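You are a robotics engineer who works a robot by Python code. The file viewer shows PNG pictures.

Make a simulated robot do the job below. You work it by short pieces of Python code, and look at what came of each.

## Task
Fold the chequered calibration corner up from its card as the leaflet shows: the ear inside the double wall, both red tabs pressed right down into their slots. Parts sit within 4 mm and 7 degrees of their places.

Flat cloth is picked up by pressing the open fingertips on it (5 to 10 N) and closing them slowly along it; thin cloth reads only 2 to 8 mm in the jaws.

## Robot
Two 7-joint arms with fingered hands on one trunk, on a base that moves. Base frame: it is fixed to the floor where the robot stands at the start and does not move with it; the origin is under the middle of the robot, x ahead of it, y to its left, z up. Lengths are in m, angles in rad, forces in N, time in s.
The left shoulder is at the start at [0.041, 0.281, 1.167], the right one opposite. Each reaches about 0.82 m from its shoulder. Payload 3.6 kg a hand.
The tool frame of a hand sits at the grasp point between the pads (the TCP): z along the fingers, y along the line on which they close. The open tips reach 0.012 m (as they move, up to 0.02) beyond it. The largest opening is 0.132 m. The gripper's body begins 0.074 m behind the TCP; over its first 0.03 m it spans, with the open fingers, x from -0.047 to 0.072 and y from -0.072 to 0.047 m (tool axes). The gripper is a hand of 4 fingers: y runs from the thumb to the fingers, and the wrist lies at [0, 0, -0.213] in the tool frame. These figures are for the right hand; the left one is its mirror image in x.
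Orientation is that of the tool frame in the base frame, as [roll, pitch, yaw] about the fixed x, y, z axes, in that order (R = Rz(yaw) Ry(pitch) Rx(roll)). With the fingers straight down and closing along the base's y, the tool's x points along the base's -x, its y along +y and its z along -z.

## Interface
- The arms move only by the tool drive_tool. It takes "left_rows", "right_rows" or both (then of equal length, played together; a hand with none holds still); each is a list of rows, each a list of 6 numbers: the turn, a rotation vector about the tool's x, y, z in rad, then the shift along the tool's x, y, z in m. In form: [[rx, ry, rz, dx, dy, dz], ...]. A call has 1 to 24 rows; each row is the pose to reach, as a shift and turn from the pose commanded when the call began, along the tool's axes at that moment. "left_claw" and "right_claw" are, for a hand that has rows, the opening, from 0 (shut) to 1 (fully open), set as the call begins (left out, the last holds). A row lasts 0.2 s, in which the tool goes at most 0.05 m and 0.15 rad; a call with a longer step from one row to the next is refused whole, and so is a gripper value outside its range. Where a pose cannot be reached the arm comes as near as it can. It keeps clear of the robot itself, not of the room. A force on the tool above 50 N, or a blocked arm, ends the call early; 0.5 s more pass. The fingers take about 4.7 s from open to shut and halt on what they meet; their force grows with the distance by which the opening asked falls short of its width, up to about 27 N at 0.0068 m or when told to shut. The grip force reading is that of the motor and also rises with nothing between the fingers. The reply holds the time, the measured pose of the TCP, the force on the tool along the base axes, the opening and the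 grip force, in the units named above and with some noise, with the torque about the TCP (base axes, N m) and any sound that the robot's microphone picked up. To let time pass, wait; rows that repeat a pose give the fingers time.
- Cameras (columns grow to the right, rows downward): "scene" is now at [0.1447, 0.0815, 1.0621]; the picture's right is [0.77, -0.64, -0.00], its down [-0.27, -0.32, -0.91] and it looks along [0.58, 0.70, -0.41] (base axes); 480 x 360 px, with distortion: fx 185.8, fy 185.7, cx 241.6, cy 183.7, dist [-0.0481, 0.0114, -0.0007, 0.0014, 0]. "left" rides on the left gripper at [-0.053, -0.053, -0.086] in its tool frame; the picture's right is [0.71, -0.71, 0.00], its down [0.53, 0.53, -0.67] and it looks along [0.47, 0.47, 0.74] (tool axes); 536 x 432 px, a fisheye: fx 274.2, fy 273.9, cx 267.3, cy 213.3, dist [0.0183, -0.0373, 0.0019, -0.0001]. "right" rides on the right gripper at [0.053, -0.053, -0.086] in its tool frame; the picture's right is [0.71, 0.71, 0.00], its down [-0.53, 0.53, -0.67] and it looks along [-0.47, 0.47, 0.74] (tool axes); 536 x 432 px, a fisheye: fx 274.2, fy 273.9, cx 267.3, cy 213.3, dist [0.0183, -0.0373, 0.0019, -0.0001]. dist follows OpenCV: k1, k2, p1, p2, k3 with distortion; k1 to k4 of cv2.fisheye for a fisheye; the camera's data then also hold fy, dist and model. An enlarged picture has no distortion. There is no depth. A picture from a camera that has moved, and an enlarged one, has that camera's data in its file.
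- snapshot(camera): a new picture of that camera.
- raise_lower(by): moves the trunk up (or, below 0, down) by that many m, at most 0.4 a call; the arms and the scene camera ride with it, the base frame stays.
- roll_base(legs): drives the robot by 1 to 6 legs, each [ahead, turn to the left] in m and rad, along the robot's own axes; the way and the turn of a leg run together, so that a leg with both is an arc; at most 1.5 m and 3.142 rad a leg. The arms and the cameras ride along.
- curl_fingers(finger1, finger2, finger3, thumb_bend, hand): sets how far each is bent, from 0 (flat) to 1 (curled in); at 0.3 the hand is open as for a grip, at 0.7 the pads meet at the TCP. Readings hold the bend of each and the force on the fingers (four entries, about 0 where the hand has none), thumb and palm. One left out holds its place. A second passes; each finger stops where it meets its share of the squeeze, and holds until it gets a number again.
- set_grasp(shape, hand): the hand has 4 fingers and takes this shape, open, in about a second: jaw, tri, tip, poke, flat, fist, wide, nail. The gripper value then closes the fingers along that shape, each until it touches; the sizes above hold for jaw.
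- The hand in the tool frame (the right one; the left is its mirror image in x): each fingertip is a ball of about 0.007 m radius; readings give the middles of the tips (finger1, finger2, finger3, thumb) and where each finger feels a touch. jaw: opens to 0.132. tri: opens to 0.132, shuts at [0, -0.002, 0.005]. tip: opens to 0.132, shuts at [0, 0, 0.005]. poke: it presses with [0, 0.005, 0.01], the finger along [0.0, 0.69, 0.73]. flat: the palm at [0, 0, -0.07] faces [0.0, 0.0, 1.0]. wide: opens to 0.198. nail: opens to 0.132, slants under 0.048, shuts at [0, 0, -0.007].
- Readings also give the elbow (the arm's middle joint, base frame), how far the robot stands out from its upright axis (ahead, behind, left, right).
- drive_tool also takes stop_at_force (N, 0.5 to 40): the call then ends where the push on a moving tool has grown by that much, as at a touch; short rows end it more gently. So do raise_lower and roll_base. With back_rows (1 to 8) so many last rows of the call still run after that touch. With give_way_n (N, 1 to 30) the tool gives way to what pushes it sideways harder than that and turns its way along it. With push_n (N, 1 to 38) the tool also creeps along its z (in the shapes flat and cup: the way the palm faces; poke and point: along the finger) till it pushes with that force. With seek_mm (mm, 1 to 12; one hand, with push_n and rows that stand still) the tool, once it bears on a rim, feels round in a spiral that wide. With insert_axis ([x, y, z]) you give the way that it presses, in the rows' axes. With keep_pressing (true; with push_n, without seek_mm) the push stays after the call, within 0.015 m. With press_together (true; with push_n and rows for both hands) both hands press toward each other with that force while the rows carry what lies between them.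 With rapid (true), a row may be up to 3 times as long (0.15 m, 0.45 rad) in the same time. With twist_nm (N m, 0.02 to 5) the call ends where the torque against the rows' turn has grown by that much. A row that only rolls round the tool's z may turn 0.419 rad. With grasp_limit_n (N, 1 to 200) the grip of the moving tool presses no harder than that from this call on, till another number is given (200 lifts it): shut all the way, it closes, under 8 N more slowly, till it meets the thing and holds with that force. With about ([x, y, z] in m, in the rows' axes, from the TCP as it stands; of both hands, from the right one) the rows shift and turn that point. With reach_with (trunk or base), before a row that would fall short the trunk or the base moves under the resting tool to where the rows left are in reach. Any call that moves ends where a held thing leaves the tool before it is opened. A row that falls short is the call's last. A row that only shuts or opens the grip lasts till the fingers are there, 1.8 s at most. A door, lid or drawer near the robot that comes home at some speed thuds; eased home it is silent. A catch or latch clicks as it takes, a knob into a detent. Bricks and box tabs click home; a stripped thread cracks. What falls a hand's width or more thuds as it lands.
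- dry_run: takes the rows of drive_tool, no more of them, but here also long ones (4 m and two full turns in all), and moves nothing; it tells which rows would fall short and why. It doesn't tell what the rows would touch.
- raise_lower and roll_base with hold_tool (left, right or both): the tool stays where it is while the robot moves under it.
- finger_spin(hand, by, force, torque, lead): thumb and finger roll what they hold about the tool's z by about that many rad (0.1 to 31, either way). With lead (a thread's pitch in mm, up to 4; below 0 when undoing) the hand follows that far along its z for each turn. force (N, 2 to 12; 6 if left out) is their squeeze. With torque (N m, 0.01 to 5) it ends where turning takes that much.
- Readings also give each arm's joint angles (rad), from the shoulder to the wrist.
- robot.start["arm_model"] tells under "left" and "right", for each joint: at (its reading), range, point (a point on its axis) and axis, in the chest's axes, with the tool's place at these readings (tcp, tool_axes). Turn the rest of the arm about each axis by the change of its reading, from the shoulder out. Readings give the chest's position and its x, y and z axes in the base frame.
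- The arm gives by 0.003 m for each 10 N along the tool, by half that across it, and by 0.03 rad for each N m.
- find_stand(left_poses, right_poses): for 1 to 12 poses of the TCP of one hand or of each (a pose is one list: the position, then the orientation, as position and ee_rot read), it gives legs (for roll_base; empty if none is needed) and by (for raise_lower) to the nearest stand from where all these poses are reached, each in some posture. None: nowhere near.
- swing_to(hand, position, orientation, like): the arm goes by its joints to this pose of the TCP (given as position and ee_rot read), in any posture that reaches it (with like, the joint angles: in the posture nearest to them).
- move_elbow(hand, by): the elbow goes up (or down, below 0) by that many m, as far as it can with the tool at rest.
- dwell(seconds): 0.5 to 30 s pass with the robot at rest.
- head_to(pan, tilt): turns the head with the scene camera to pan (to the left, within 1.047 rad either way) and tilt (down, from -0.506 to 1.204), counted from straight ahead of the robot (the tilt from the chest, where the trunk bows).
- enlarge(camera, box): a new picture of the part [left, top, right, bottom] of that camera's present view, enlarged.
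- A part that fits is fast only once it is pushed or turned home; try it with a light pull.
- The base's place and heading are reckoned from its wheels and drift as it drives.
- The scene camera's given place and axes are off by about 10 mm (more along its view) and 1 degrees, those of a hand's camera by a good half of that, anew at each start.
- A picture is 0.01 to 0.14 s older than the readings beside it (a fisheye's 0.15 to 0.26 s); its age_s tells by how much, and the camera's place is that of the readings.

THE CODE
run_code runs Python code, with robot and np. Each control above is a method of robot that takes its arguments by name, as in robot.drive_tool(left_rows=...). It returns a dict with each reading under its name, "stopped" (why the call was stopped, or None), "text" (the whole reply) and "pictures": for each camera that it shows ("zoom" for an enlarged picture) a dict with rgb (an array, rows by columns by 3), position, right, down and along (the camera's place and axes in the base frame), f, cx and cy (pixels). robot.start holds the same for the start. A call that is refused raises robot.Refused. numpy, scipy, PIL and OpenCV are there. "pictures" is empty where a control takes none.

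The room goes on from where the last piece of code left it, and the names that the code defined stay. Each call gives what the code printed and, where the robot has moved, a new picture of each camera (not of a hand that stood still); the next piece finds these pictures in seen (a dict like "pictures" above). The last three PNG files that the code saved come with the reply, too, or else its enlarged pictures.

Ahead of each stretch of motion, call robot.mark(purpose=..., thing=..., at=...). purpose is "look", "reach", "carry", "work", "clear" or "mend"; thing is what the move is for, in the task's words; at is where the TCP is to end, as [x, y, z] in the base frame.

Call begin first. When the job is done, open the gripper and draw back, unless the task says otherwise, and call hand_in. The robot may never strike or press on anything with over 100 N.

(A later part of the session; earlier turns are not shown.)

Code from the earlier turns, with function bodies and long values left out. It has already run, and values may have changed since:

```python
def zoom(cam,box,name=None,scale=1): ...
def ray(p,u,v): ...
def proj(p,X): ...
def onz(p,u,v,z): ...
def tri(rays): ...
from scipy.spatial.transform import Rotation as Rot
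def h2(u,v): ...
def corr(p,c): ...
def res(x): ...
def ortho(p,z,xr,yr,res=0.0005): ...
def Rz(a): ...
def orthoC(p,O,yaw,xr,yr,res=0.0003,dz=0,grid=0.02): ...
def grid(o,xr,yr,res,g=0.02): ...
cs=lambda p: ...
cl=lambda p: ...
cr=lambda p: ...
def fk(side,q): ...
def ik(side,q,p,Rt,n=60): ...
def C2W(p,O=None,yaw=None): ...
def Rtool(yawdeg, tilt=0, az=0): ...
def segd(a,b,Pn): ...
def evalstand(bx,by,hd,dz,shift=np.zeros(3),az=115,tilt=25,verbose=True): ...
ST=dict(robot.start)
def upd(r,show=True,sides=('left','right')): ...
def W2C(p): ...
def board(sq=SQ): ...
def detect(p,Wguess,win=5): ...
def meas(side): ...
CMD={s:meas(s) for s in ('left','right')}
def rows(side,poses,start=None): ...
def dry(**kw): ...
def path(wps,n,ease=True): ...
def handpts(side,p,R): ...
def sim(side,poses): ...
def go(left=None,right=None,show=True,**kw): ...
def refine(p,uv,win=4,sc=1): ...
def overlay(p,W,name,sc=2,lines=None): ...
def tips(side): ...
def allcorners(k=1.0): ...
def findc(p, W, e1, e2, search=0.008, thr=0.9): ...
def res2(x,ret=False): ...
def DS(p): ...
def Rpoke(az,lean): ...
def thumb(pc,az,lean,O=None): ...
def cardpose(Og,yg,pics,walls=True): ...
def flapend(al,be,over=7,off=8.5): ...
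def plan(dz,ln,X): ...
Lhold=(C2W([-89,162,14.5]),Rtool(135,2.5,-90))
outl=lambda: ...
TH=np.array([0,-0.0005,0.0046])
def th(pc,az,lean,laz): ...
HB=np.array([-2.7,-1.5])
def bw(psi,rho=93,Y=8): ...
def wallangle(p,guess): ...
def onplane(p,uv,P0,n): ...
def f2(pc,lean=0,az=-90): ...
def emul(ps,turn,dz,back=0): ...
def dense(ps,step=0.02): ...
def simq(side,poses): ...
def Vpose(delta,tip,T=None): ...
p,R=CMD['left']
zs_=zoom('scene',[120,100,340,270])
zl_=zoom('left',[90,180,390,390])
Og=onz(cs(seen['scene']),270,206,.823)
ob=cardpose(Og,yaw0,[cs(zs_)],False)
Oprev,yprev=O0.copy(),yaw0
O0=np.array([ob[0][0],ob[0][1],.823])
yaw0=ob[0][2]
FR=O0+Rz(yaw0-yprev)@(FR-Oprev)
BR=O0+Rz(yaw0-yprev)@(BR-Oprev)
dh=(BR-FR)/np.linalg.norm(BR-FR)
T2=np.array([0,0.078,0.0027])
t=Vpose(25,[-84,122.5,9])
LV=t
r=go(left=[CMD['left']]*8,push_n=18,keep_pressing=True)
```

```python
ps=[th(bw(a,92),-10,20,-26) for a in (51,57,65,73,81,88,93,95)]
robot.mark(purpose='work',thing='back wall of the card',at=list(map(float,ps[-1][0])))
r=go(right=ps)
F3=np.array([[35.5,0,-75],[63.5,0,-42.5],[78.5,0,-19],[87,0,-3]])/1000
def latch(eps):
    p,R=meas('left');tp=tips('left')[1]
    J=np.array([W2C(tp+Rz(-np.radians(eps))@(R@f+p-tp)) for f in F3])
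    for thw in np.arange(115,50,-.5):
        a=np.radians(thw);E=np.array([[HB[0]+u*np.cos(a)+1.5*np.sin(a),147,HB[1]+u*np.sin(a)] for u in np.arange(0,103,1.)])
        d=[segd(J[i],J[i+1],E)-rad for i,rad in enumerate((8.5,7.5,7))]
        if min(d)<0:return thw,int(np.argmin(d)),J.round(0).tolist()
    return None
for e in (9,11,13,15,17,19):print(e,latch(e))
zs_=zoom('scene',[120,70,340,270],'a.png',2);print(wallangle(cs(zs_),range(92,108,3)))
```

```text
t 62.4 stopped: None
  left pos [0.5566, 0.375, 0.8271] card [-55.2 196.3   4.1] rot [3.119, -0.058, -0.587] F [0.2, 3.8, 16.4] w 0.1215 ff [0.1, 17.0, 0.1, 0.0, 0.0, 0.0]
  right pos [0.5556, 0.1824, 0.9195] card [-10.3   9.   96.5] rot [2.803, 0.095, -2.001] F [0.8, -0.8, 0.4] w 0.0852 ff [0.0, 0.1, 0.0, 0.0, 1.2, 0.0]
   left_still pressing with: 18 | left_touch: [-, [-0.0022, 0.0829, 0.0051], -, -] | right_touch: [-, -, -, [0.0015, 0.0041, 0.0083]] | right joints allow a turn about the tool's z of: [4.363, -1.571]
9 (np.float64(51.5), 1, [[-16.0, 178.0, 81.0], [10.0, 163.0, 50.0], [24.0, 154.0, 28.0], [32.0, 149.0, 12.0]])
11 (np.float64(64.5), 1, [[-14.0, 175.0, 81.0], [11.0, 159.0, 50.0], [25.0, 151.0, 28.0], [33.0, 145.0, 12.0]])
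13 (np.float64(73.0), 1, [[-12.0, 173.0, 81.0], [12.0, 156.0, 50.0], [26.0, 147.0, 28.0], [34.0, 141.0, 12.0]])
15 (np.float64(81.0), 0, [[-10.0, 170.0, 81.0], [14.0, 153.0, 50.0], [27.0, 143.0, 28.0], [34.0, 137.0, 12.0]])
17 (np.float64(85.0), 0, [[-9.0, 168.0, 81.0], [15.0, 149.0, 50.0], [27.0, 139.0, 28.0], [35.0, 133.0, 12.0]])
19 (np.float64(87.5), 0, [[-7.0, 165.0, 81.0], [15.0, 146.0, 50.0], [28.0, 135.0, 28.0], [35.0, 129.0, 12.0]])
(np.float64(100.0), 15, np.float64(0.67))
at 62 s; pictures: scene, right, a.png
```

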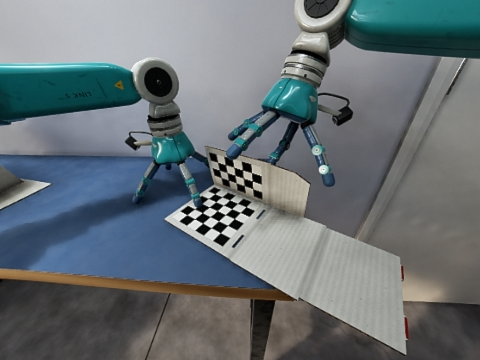

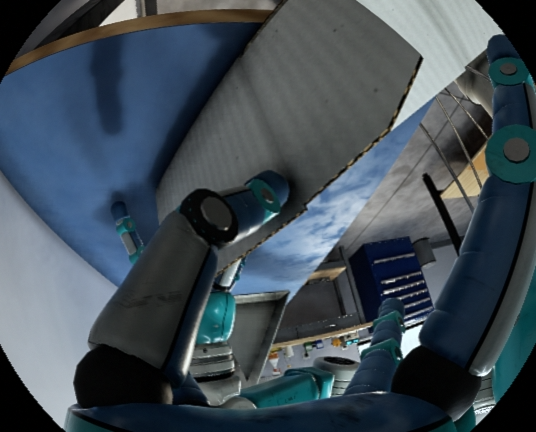

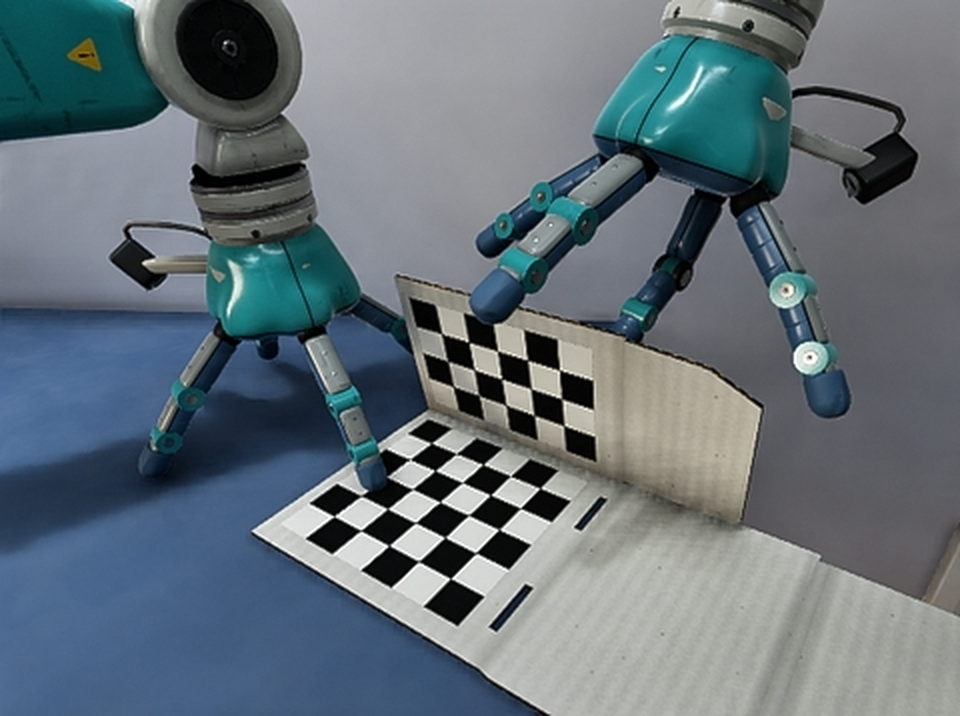

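```python
EPS=0
def pivot(deg,n,push=18,extra=1):
    global EPS
    ax=LV[1].T@np.array([0,0,-1.])
    t=np.arange(1,n+1)/n;t=t-0.6*np.sin(2*np.pi*t)/(2*np.pi)
    rw=[[float(v) for v in np.r_[ax*np.radians(deg)*k,0,0,0]] for k in list(t)+[1]*extra]
    r=robot.drive_tool(left_rows=rw,about=[0,0.080,0.003],push_n=push,keep_pressing=True);EPS+=deg
    upd(r);print([W2C(t).round(1) for t in tips('left')]);return r
robot.mark(purpose='work',thing='back wall of the card',at=list(map(float,C2W([-33,184,4]))))
r=pivot(18.5,6)
print(latch(0))
ps=[th(bw(a,92,y),az,20,laz) for a,y,az,laz in ((93,7,-10,-26),(88,5,-11,-26),(82,0,-13,-27),(76,-8,-15,-28),(72,-16,-17,-29))]
robot.mark(purpose='reach',thing='ear of the card',at=list(map(float,ps[-1][0])))
r=go(right=ps)
zs_=zoom('scene',[120,70,340,270],'a.png',2);print(wallangle(cs(zs_),range(72,100,3)))
ob=cardpose(O0,yaw0,[cs(zs_)],False)
```

```text
t 64.2 stopped: None
  left pos [0.5762, 0.3573, 0.826] card [-32.  183.8   3. ] rot [3.121, -0.062, -0.911] F [0.9, -0.1, 17.6] w 0.1215 ff [0.0, 18.1, 0.0, 0.0, 0.0, 0.0]
  right pos [0.5552, 0.1819, 0.9195] card [-10.6   8.4  96.5] rot [2.801, 0.097, -2.001] F [0.3, -0.4, -0.5] w 0.0852 ff [0.1, 0.1, 0.0, 0.0, 1.0, 0.1]
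   left_still pressing with: 18 | left_touch: [-, [-0.0004, 0.0818, 0.0059], -, -] | right_touch: [-, -, -, [0.0007, 0.0035, 0.0085]] | left joints allow a turn about the tool's z of: [4.363, -2.094]
[array([-107.9,  244.1,    6.4]), array([-81.8, 120.6,   2.5]), array([ 36.1, 130.1,  11.3]), array([ 27.7, 259.6,  12.5])]
(np.float64(86.5), 0, [[-7.0, 166.0, 80.0], [16.0, 147.0, 49.0], [29.0, 136.0, 27.0], [36.0, 130.0, 11.0]])
t 65.6 stopped: None
  left pos [0.5763, 0.3575, 0.8258] card [-31.9 184.    2.8] rot [3.119, -0.057, -0.909] F [0.7, 0.8, 17.3] w 0.1215 ff [0.0, 17.7, 0.9, 0.0, 0.1, 0.0]
  right pos [0.5845, 0.1501, 0.9142] card [ 25.5 -15.5  91.2] rot [2.799, 0.071, -2.116] F [0.0, 0.8, 0.3] w 0.0851 ff [0.1, 0.1, 0.0, 0.0, 0.0, 0.1]
   left_still pressing with: 18 | left_touch: [-, [-0.0007, 0.0818, 0.0063], [0.0554, 0.0067, -0.0527], -] | right joints allow a turn about the tool's z of: [4.363, -1.571]
(np.float64(84.5), 15, np.float64(0.77))
24 [0.5633 0.1707] -13.83 0.18
at 66 s; pictures: scene, right, left, a.png
```

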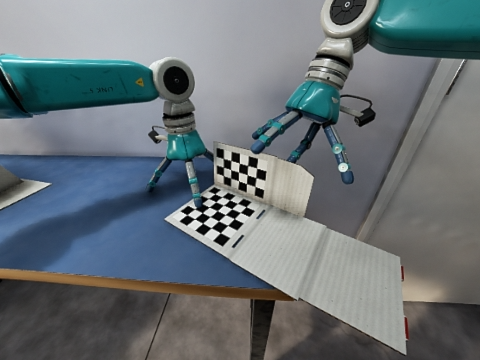

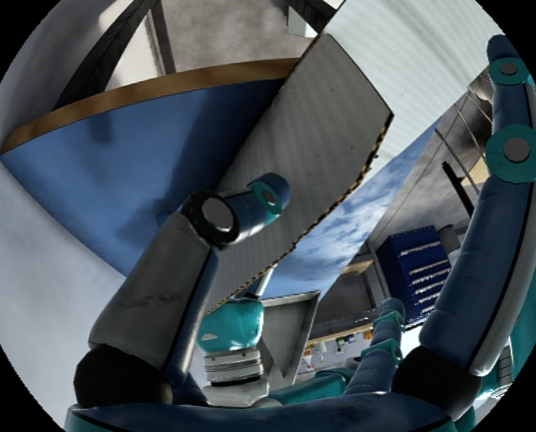

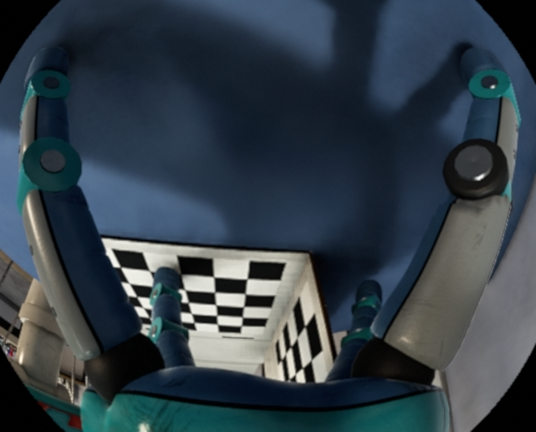

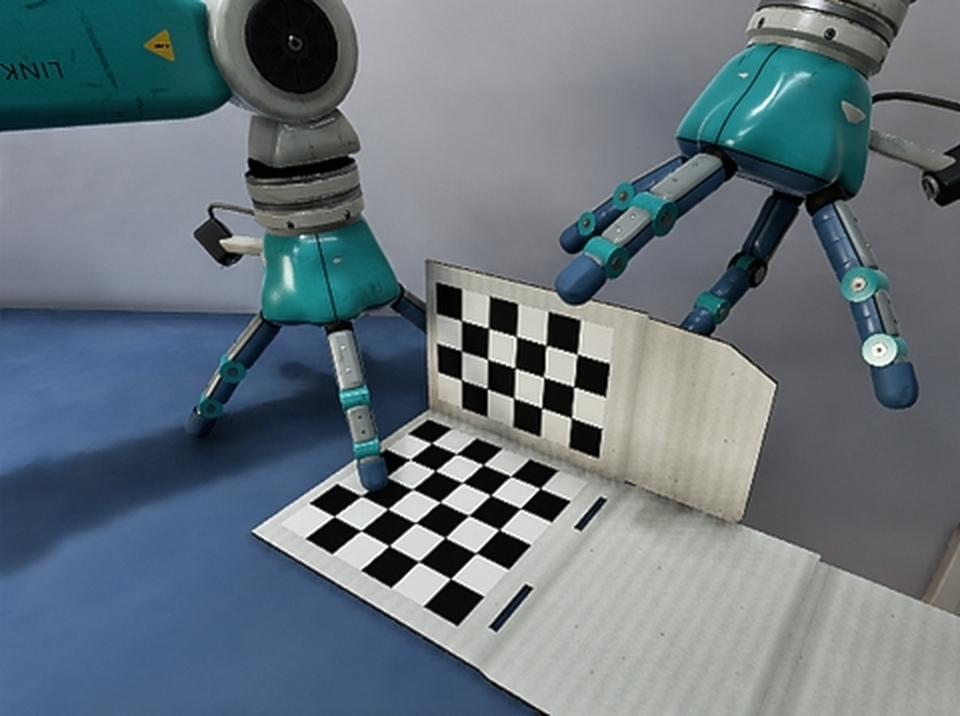

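```python
def rcaps(f2=None):
    sp=np.array([[35.5,-75],[69.5,-49],[88.5,-27.5],[98,-12]]);tb=np.array([[35.5,-75],[30.4,-32.3],[13.3,-8.8],[.5,4.7]])
    C=[]
    for nm,d,J in (('f1',[1,0],sp),('f2',[0,1],sp if f2 is None else f2),('f3',[-1,0],sp),('th',[0,-1],tb)):
        Pn=[np.array([d[0]*a,d[1]*a,b]) for a,b in J]
        for i,rad in enumerate((8.5,7.5,7)):C.append((nm+str(i),Pn[i],Pn[i+1],rad))
    for k in range(8):
        a=k*np.pi/4;b=a+np.pi/4
        for z in (-83,-100):C.append(('body',np.array([34*np.cos(a),34*np.sin(a),z]),np.array([34*np.cos(b),34*np.sin(b),z]),12))
    C.append(('wrist',np.array([0,0,-125.]),np.array([0,0,-213.]),42));C.append(('cam',np.array([58,-58,-95.]),np.array([62,-62,-105.]),18))
    return C
def wallfr(thw):
    a=np.radians(thw);return np.array([HB[0],0,HB[1]]),np.array([np.cos(a),0,np.sin(a)]),np.array([-np.sin(a),0,np.cos(a)])
Yh=np.array([0,1.,0])
def earfr(thw,ph):
    H,u,n=wallfr(thw);f=np.radians(ph);return H+2*Yh,u,-Yh*np.cos(f)+n*np.sin(f),n*np.cos(f)+Yh*np.sin(f)
def wallpts(thw):
    H,u,n=wallfr(thw);return np.array([H+a*u+b*Yh for a in np.linspace(0,103,27) for b in np.linspace(0,147,38)])
def earpts(thw,ph):
    H,u,e,m=earfr(thw,ph);return np.array([H+a*u+b*e for b in np.linspace(0,68.5,24) for a in np.linspace(3.5,np.interp(b,[0,43,68.5],[101,98.5,85]),30)])
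def leftpts():
    p,R=meas('left');L=[]
    for d,t in zip(([-1,0],[0,1],[1,0],[0,-1]),ST['left_fingertips']):
        rr=np.hypot(t[0],t[1]);J=np.array([[.0355,-.075],[.0355+(rr-.0355)*.58,-.043],[rr,t[2]]])
        for i in range(2):
            for k in np.linspace(0,1,8):a=J[i]*(1-k)+J[i+1]*k;L.append([d[0]*a[0],d[1]*a[0],a[1]])
    for z in np.linspace(-.08,-.25,12):
        for a in np.linspace(0,6.28,20):L.append([.04*np.cos(a),.04*np.sin(a),z])
    return np.array([W2C(R@l+p) for l in L])
def clear(pose,sets,f2=None,skip=()):
    p,R=pose;out=[]
    for sn,Pn in sets.items():
        d=[(segd(W2C(p+R@a/1000),W2C(p+R@b/1000),Pn)-rad-(8 if sn=='left' else 1.5),nm) for nm,a,b,rad in rcaps(f2) if (sn,nm) not in skip]
        m=min(d);out.append('%s %s %.0f'%(sn,m[1],m[0]))
    return ' | '.join(out)
def earpose(ph,thw=86,off=8):
    H,u,e,m=earfr(thw,ph);h=np.interp(ph,[0,25,110],[40,42,77]);rr=np.interp(ph,[0,110],[54,50])
    az=-45-0.56*max(ph,0);ln=np.interp(ph,[0,60,120],[32,30,20])
    return th(H+h*u+rr*e-off*m,az,ln,az)
LP=leftpts()
app=path([CMD['right'],th([32,-45,70],-35,29,-38),th([26,-54,46],-45,32,-45),earpose(-6)],9)
for q in app:print(clear(q,{'wall':wallpts(84.5),'ear':earpts(84.5,0)}))
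for ph in range(0,161,10):
    print(ph,clear(earpose(ph),{'wall':wallpts(86),'ear':earpts(86,ph),'left':LP},skip=[('ear','th2')]))
print(simq('right',dense([CMD['right']]+app+[earpose(a) for a in range(0,161,10)])))
dry(right=app[::3]+[earpose(a) for a in range(0,161,10)])
```

```text
wall th2 20 | ear th2 12
wall th2 24 | ear th2 13
wall th2 30 | ear th2 15
wall th2 38 | ear th2 17
wall f21 41 | ear th2 19
wall f21 31 | ear th2 19
wall f21 24 | ear th2 16
wall f21 24 | ear th2 11
wall f21 26 | ear th2 4
0 wall f21 29 | ear th1 11 | left f32 117
10 wall f21 33 | ear th1 12 | left f32 123
20 wall f20 36 | ear th1 13 | left f22 123
30 wall f20 40 | ear th1 14 | left f22 117
40 wall th2 43 | ear th1 15 | left f22 109
50 wall th2 43 | ear th1 15 | left f22 101
60 wall f30 42 | ear th1 16 | left f22 92
70 wall f30 38 | ear th1 16 | left f22 81
80 wall f31 34 | ear th1 16 | left f22 70
90 wall f31 31 | ear th1 16 | left f22 60
100 wall f31 29 | ear th1 16 | left f22 51
110 wall f31 28 | ear th1 16 | left f22 44
120 wall f22 23 | ear th1 16 | left f22 39
130 wall f22 18 | ear th1 16 | left f22 39
140 wall f22 19 | ear th1 15 | left f22 41
150 wall f31 22 | ear th1 15 | left f22 48
160 wall th2 16 | ear th1 15 | left f12 42
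emax 0.000 min [ 0.95  0.24 -1.05  1.36  0.82 -1.65 -1.3 ] max [ 1.24  0.7  -0.96  1.97  1.65 -1.16  1.1 ]
every row is in reach
right fingertips at the last pose, as now bent (base frame): [[0.496, 0.303, 0.917], [0.626, 0.268, 0.95], [0.599, 0.136, 0.917], [0.552, 0.223, 0.901]]
at 66 s; pictures: scene
```

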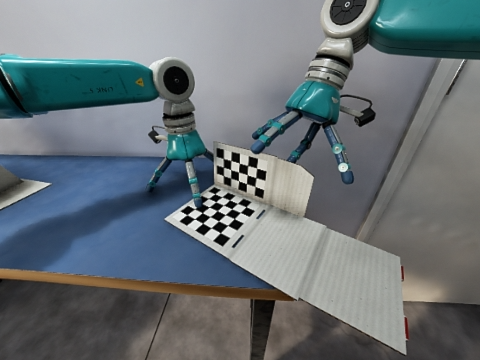

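```python
robot.mark(purpose='reach',thing='ear of the card',at=list(map(float,app[-1][0])))
r=go(right=app,show=False)
ps=[earpose(a) for a in (-1,5,12,20,29,38,47,56,64,70)]
robot.mark(purpose='work',thing='ear of the card',at=list(map(float,ps[-1][0])))
r=go(right=ps)
print([W2C(t).round(1) for t in tips('right')])
def earline(thw,ph):
    H,u,e,m=earfr(thw,ph);return [C2W(H+a*u+b*e) for a,b in [(3.5,0),(101,0),(98.5,43),(85,68.5),(7.5,68.5),(3.5,64),(3.5,0)]]
zs_=zoom('scene',[120,70,340,270]);w=wallangle(cs(zs_),range(72,106,3));print(w)
overlay(cs(zs_),None,'a.png',2,[earline(w[0] if w else 86,70)])
```

```text
t 69.3 stopped: stopped in row 6 (left hand): the held thing left the tool; the commanded pose is now the measured one
  left pos [0.5748, 0.3591, 0.8252] card [-33.8 185.2   2.2] rot [3.125, -0.059, -0.91] F [3.1, 2.7, 17.3] w 0.1215 ff [0.0, 17.4, 0.2, 0.0, 0.0, 0.0]
  right pos [0.53, 0.1294, 0.8738] card [-22.5 -48.6  50.8] rot [2.603, 0.0, -2.93] F [1.2, -1.2, -0.5] w 0.085 ff [0.0, 0.0, 0.0, 0.0, 1.4, 0.0]
   left_still pressing with: 18 | left_touch: [-, [-0.0022, 0.0851, 0.0037], -, -] | right_touch: [-, -, -, [0.0027, 0.0026, 0.0085]] | right joints allow a turn about the tool's z of: [3.84, -2.618] | stopped in row 6 (left hand): the held thing left the tool; the commanded pose is now the measured one
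[array([-108.5,  -97.8,   61.2]), array([-56.3,  21.4, 110.7]), array([ 68.4, -10.5,  61.5]), array([-23. , -47.4,  44.7])]
(np.float64(80.1), 14, np.float64(2.71))
at 69 s; pictures: scene, right, a.png
```

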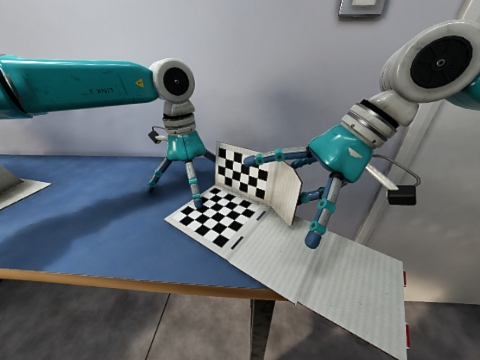

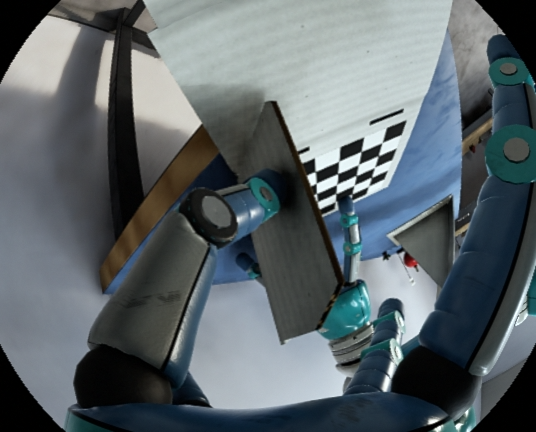

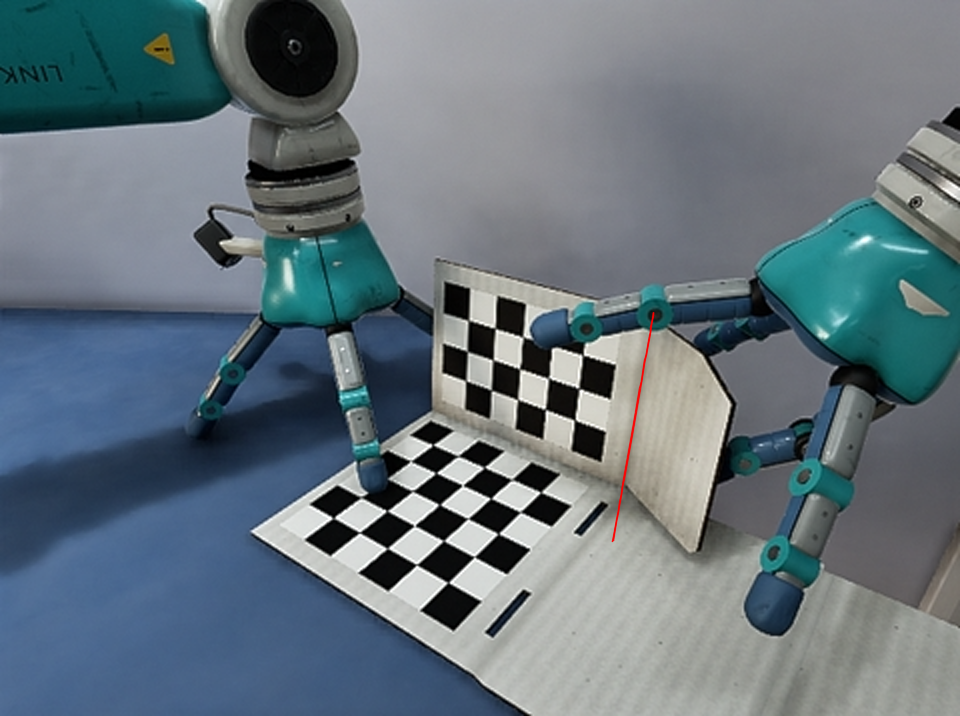

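```python
ob=cardpose(O0,yaw0,[cs(zs_)],False)
Oprev,yprev=O0.copy(),yaw0
O0=np.array([ob[0][0],ob[0][1],.823]);yaw0=ob[0][2]
w=wallangle(cs(zs_),range(72,106,3));print(w)
print(ST['left_fingertips'],ST['left_bend'],[W2C(t).round(1) for t in tips('left')],latch(0),ST['chest position'])
print([W2C(t).round(1) for t in tips('right')])
overlay(cs(zs_),None,'a.png',2,[earline(w[0],36),outl()])
zl_=zoom('left',[100,200,400,390],'b.png',2)
zq_=zoom('scene',[140,140,230,215],'c.png',2)
```

```text
24 [0.5594 0.1688] -14.97 0.12
(np.float64(81.9), 14, np.float64(0.53))
[[-0.0966, 0.0001, -0.0094], [-0.0004, 0.081, -0.0003], [0.0871, -0.0008, -0.0027], [0.0002, -0.0963, -0.0115]] [0.05, 0.21, 0.15, 0.0] [array([-111.6,  246.4,    5.9]), array([-83.6, 123.6,   3.8]), array([ 35.4, 136.1,  10. ]), array([ 23.7, 264.9,  12.1])] (np.float64(81.5), 0, [[-9.0, 170.0, 79.0], [15.0, 152.0, 48.0], [27.0, 141.0, 26.0], [35.0, 135.0, 10.0]]) [0.116, 0.0723, 1.1606]
[array([-103.2,  -96.7,   61.2]), array([-53.4,  23.6, 110.7]), array([71.8, -5.7, 61.5]), array([-18.8, -44.5,  44.7])]
at 69 s; pictures: a.png, b.png, c.png
```

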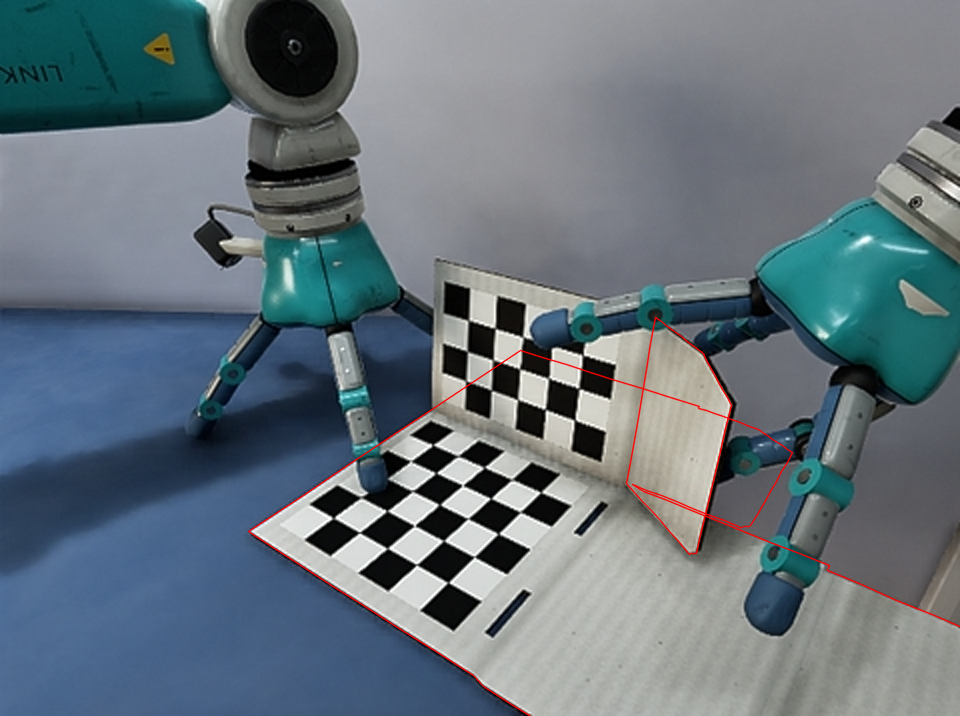

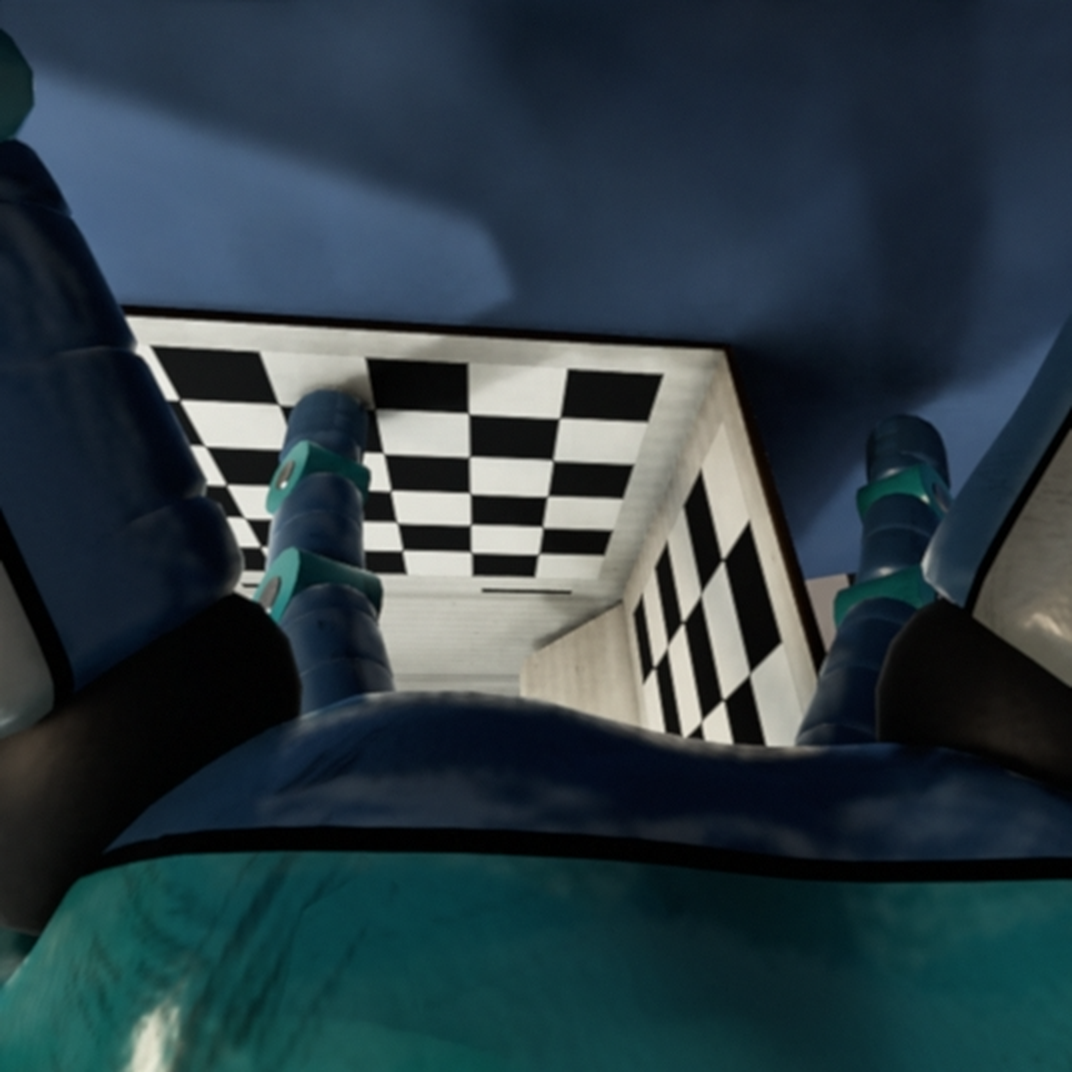

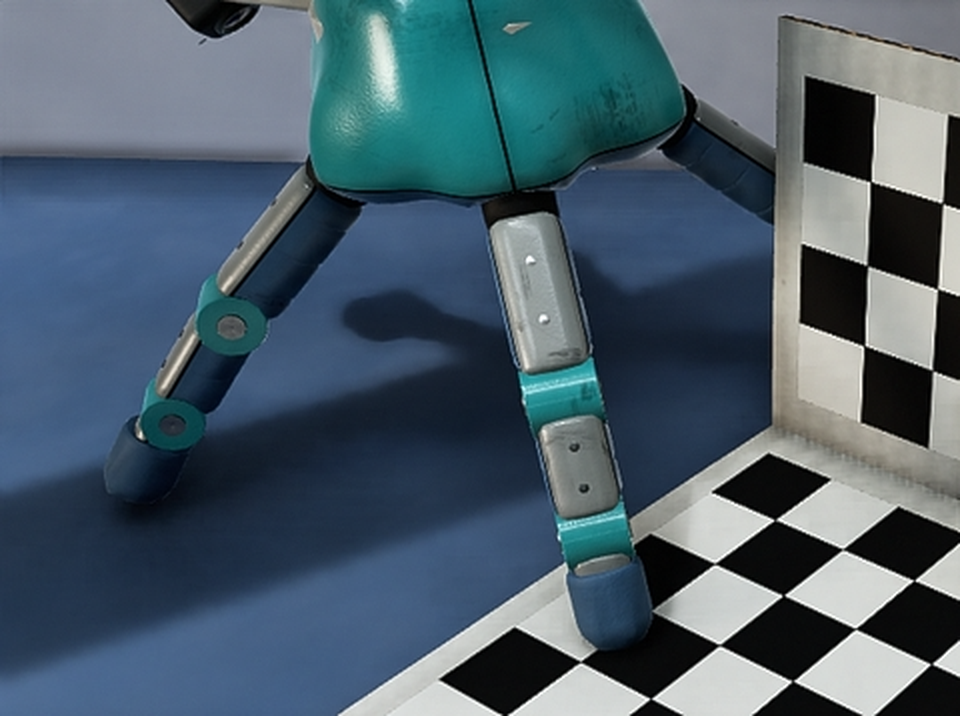

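```python
print([latch(e)[0] for e in (2,3,4,5,6)])
LR=LV[1].copy()
def pivot(deg,n,push=18,extra=1,tilt=0):
    global EPS,LR
    rv=LR.T@np.array([0,0,-1.])*np.radians(deg)+np.radians([tilt,0,0])
    t=np.arange(1,n+1)/n
    rw=[[float(v) for v in np.r_[rv*k,0,0,0]] for k in list(t)+[1]*extra]
    r=robot.drive_tool(left_rows=rw,about=[0,0.081,0.002],push_n=push,keep_pressing=True);EPS+=deg;LR=LR@Rot.from_rotvec(rv).as_matrix()
    upd(r);print([W2C(t).round(1) for t in tips('left')]);return r
def survey(name='a.png',ph=None,box=[120,70,340,270],rng=range(74,100,3)):
    global O0,yaw0,zs_,THW
    zs_=zoom('scene',box);ob=cardpose(O0,yaw0,[cs(zs_)],False)
    if ob:O0=np.array([ob[0][0],ob[0][1],.823]);yaw0=ob[0][2]
    w=wallangle(cs(zs_),rng);print('wall',w)
    if w:THW=w[0]
    overlay(cs(zs_),None,name,2,[earline(THW,ph)] if ph is not None else None)
robot.mark(purpose='work',thing='back wall of the card',at=list(map(float,C2W([-30,183,4]))))
r=pivot(3.5,3,tilt=1.5)
survey()
def go2(poses,tries=3,**kw):
    # right-hand rows; goes on where a lost touch of the left prop ended the call
    import re
    for k in range(tries):
        r=go(right=poses,**kw)
        if r['stopped'] and 'left the tool' in r['stopped']:
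            p=CMD['right'][0];i=int(np.argmin([np.linalg.norm(q[0]-p) for q in poses]));poses=poses[min(i+1,len(poses)-1):]
        else:break
    return r
ps=[earpose(a,88) for a in (38,45,54,63,72,81,88,92)]
robot.mark(purpose='work',thing='ear of the card',at=list(map(float,ps[-1][0])))
r=go2(ps)
survey('b.png',92)
print([W2C(t).round(1) for t in tips('right')])
```

```text
[np.float64(85.0), np.float64(86.5), np.float64(87.5), np.float64(88.5), np.float64(89.5)]
t 70.5 stopped: None
  left pos [0.5776, 0.3547, 0.8262] card [-30.5 184.3   3.2] rot [-3.14, -0.059, -0.96] F [4.0, 3.0, 18.3] w 0.1215 ff [0.0, 19.0, 2.8, 0.0, 0.0, 0.0]
  right pos [0.5302, 0.1292, 0.874] card [-18.  -45.8  51. ] rot [2.606, 0.0, -2.928] F [-0.5, -1.1, 0.0] w 0.085 ff [0.0, 0.0, 0.0, 0.1, 1.2, 0.1]
   left_still pressing with: 18 | left_touch: [-, [-0.0025, 0.0856, 0.0029], [0.0562, 0.0057, -0.0552], -] | right_touch: [-, -, -, [0.0026, 0.0033, 0.0075]] | left joints allow a turn about the tool's z of: [4.363, -2.094]
[array([-104.8,  246.6,    6.9]), array([-84.2, 120.2,   3.6]), array([ 39.4, 126.6,  14. ]), array([ 31.1, 258.3,  14.8])]
24 [0.5568 0.1674] -15.78 0.16
wall (np.float64(82.5), 14, np.float64(0.54))
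t 71.5 stopped: stopped in row 3 (left hand): the held thing left the tool; the commanded pose is now the measured one
  left pos [0.5787, 0.3521, 0.8263] card [-29.1 183.7   3.3] rot [-3.14, -0.056, -0.97] F [1.9, 2.1, 18.5] w 0.1215 ff [0.1, 18.9, 0.4, 0.1, 0.0, 0.0]
  right pos [0.5116, 0.1393, 0.8795] card [-35.8 -39.3  56.5] rot [2.613, 0.004, 3.141] F [1.0, -0.9, -1.1] w 0.085 ff [0.0, 0.0, 0.0, 0.0, 1.7, 0.0]
   left_still pressing with: 18 | left_touch: [-, [-0.0011, 0.0863, 0.0026], [0.0565, 0.0083, -0.0544], -] | right_touch: [-, -, -, [0.0022, 0.0029, 0.0079]] | right joints allow a turn about the tool's z of: [3.665, -6.283] | stopped in row 3 (left hand): the held thing left the tool; the commanded pose is now the measured one
t 72.8 stopped: None
  left pos [0.5787, 0.3522, 0.8262] card [-29.2 183.8   3.2] rot [-3.14, -0.056, -0.968] F [2.6, 1.9, 18.1] w 0.1215 ff [0.0, 18.5, 1.2, 0.0, 0.0, 0.0]
  right pos [0.5054, 0.1757, 0.897] card [-51.7  -5.9  74. ] rot [2.714, -0.003, 2.754] F [0.4, -0.7, 0.3] w 0.085 ff [0.0, 0.0, 0.0, 0.0, 1.2, 0.0]
   left_still pressing with: 18 | left_touch: [-, [-0.0008, 0.0857, 0.0026], [0.0564, 0.0073, -0.0518], -] | right_touch: [-, -, -, [0.0002, 0.0032, 0.0094]] | right joints allow a turn about the tool's z of: [2.967, -5.411]
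17 [0.5525 0.1654] -17.02 0.13
wall (np.float64(81.0), 9, np.float64(0.53))
[array([-147. ,   -0.5,   85.4]), array([-40.1,  79.5, 124.9]), array([ 50.1, -17.8,  84.5]), array([-47.9,  -3.3,  67.8])]
at 73 s; pictures: scene, right, left, a.png, b.png
```

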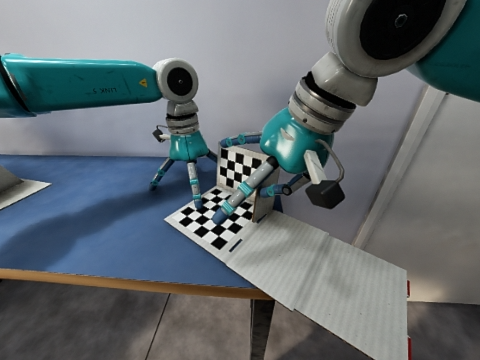

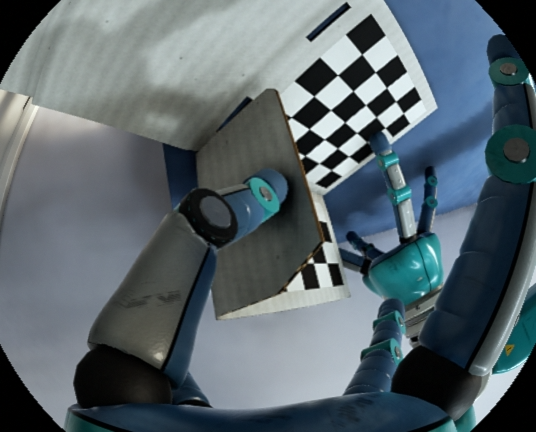

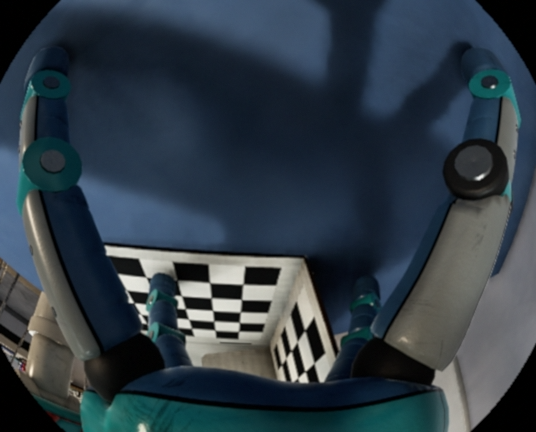

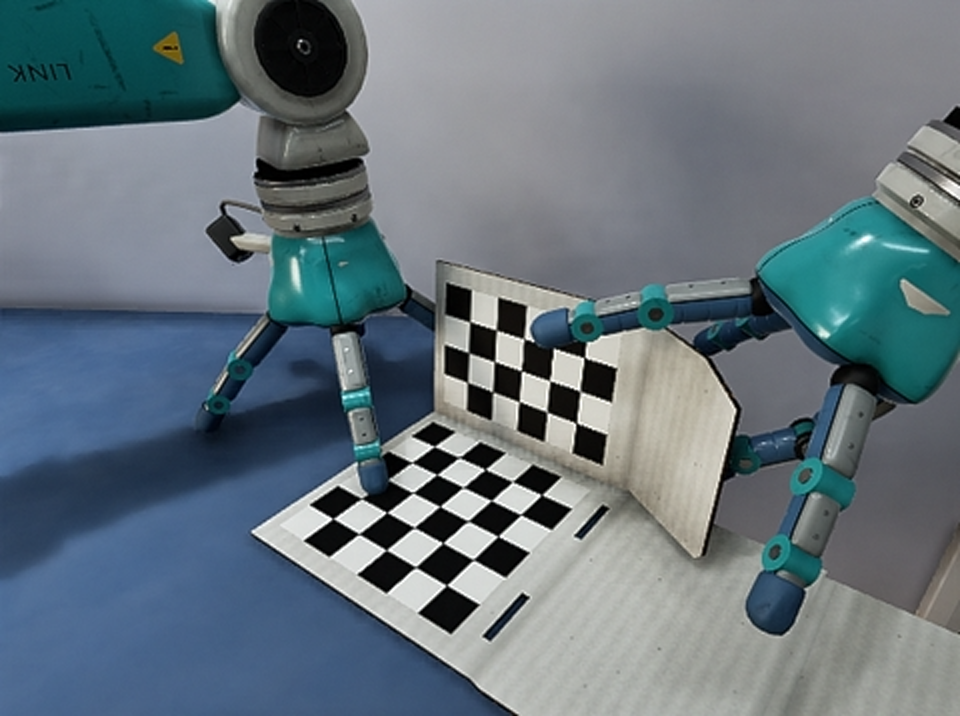

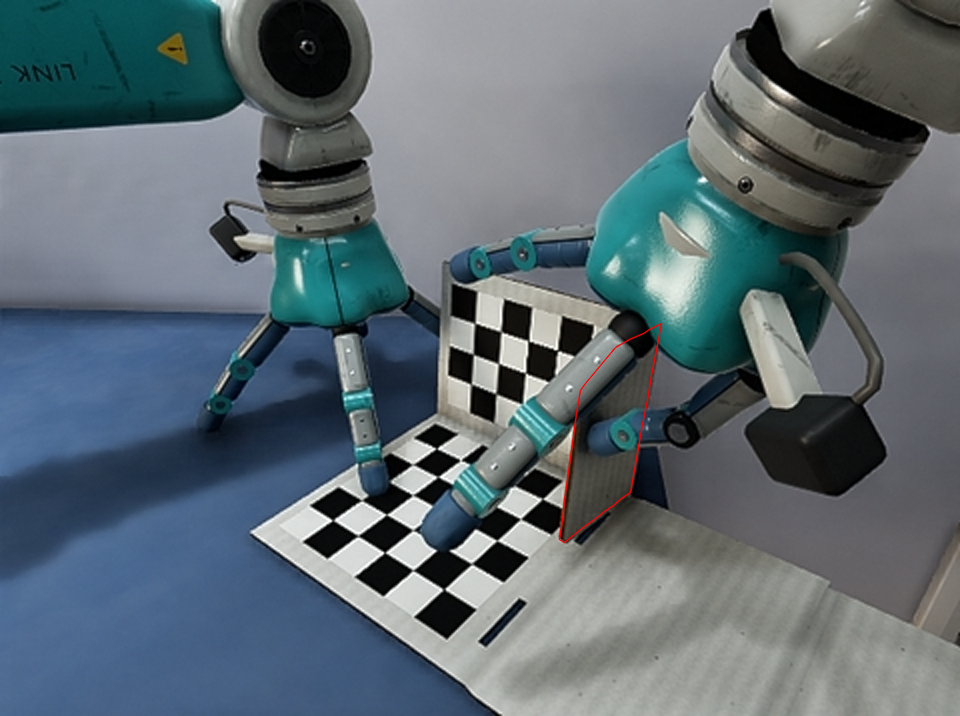

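```python
H,u,e,m=earfr(81,92);d=W2C(tips('right')[3])-H;print(d@u,d@e,d@m,latch(0))
p,R=CMD['right'];d=W2C(p+R@TH)-H;print(d@u,d@e,d@m)
def earpose(ph,thw=81,off=7):
    H,u,e,m=earfr(thw,ph);h=np.interp(ph,[92,140],[63,70]);rr=np.interp(ph,[92,150],[55,53])
    az=-94-0.56*(ph-92);ln=np.interp(ph,[92,130],[24.7,24])
    return th(H+h*u+rr*e-off*m,az,ln,az)
LP=leftpts()
for ph in range(95,171,10):
    print(ph,clear(earpose(ph),{'wall':wallpts(81),'ear':earpts(81,ph),'left':LP},skip=[('ear','th2')]))
```

```text
61.382805050802325 55.23074803907594 -7.2812041076600265 (np.float64(83.0), 0, [[-5.0, 167.0, 80.0], [18.0, 148.0, 49.0], [31.0, 138.0, 27.0], [38.0, 132.0, 11.0]])
63.44018742674503 55.19712901648817 -6.176830080853846
95 wall f31 22 | ear th1 15 | left f22 54
105 wall f31 20 | ear th1 15 | left f22 46
115 wall f31 18 | ear th1 15 | left f22 39
125 wall f31 17 | ear th1 15 | left f22 36
135 wall f31 17 | ear th1 15 | left f22 37
145 wall f31 16 | ear th1 15 | left f22 41
155 wall f31 16 | ear th1 14 | left f12 46
165 wall th2 12 | ear th1 14 | left f12 31
at 73 s; pictures: none, as the robot has not moved
```

```python
ps=[earpose(a) for a in (97,105,114,123,132,140,146,150,150)]
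robot.mark(purpose='work',thing='ear of the card',at=list(map(float,ps[-1][0])))
r=go2(ps)
survey('a.png',150)
def earangle():
    H,u,n=wallfr(THW);d=W2C(tips('right')[3])-H-2*Yh;a,b=-d[1],d@n
    return np.degrees(np.arctan2(b,a)+np.arcsin(7.5/np.hypot(a,b))).round(1),np.hypot(a,b).round(1),(d@u).round(1)
print(earangle(),latch(0))
```

```text
t 74.8 stopped: None
  left pos [0.5788, 0.3523, 0.826] card [-29.5 186.4   3. ] rot [-3.14, -0.054, -0.969] F [3.0, 2.6, 17.8] w 0.1215 ff [0.1, 18.1, 2.2, 0.0, 0.0, 0.0]
  right pos [0.5403, 0.2158, 0.8984] card [-26.4  44.6  75.4] rot [2.724, -0.002, 2.21] F [-0.9, -0.1, -0.4] w 0.085 ff [0.0, 0.1, 0.0, 0.0, 1.2, 0.0]
   left_still pressing with: 18 | left_touch: [-, [-0.0015, 0.0861, 0.003], [0.0584, 0.0072, -0.0513], -] | right_touch: [-, -, -, [-0.0017, 0.0035, 0.0092]] | right joints allow a turn about the tool's z of: [2.269, -4.538]
24 [0.5526 0.1655] -17.01 0.15
wall (np.float64(79.6), 3, np.float64(0.69))
(np.float64(148.3), np.float64(56.8), np.float64(65.4)) (np.float64(83.0), 0, [[-5.0, 167.0, 80.0], [18.0, 148.0, 49.0], [31.0, 138.0, 26.0], [38.0, 132.0, 11.0]])
at 75 s; pictures: scene, right, a.png
```

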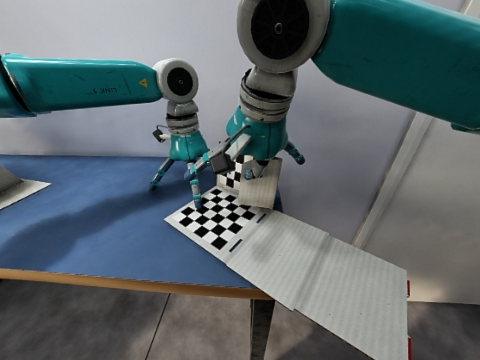

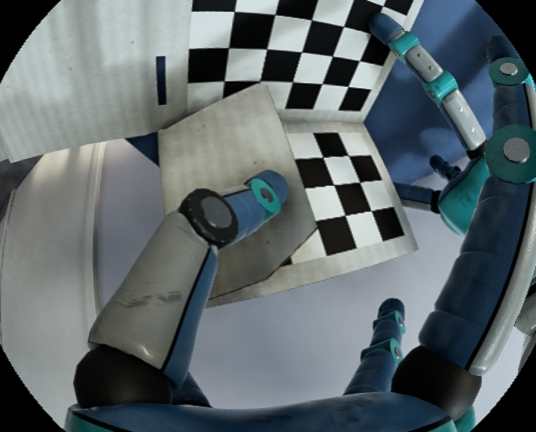

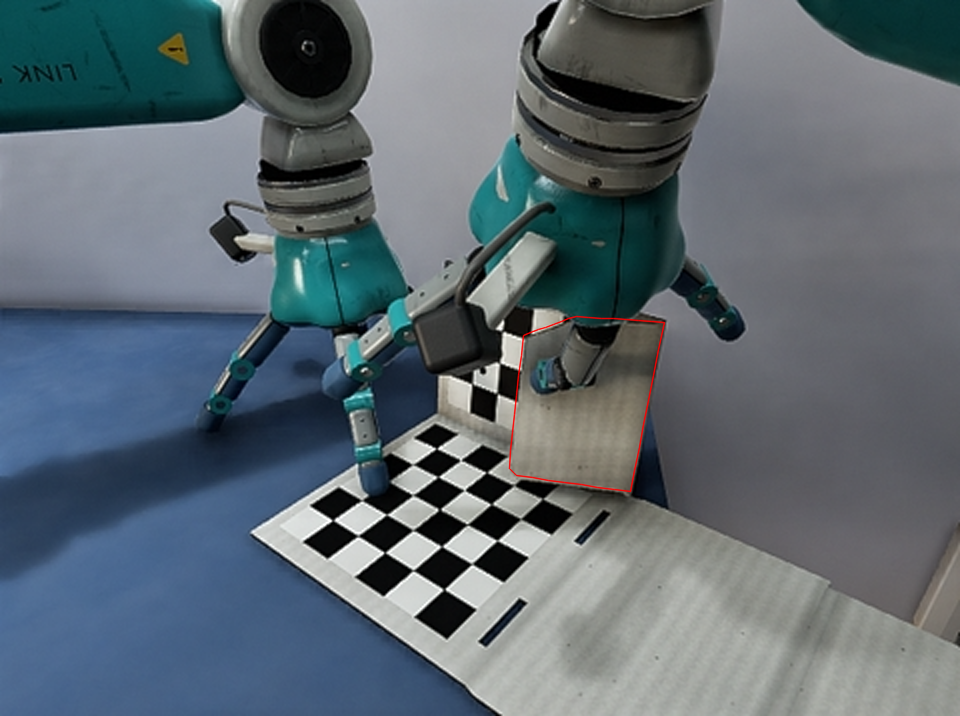

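```python
THW=80.5
ps=[earpose(a,80) for a in (156,161,164,164,164,158,147,134,121,108,98,91,88)]
robot.mark(purpose='work',thing='ear of the card',at=list(map(float,ps[-1][0])))
r=go2(ps)
survey('a.png',88)
print(earangle(),latch(0))
```

```text
t 77.7 stopped: None
  left pos [0.5788, 0.3523, 0.8261] card [-29.6 186.3   3.1] rot [-3.139, -0.057, -0.97] F [2.6, 2.2, 17.9] w 0.1215 ff [0.1, 18.3, 1.4, 0.1, 0.0, 0.0]
  right pos [0.5047, 0.1724, 0.898] card [-47.8  -7.4  75. ] rot [2.711, 0.0, 2.815] F [0.1, -0.3, -0.6] w 0.0849 ff [0.0, 0.0, 0.1, 0.0, 0.1, 0.0]
   left_still pressing with: 18 | left_touch: [-, [-0.0013, 0.0855, 0.0026], [0.0582, 0.0067, -0.0521], -] | right joints allow a turn about the tool's z of: [3.142, -5.76]
16 [0.5525 0.1653] -17.04 0.19
wall (np.float64(80.5), 11, np.float64(0.48))
(np.float64(90.3), np.float64(57.2), np.float64(63.6)) (np.float64(83.0), 0, [[-5.0, 167.0, 80.0], [18.0, 148.0, 49.0], [31.0, 138.0, 27.0], [38.0, 132.0, 11.0]])
at 78 s; pictures: scene, right, a.png
```

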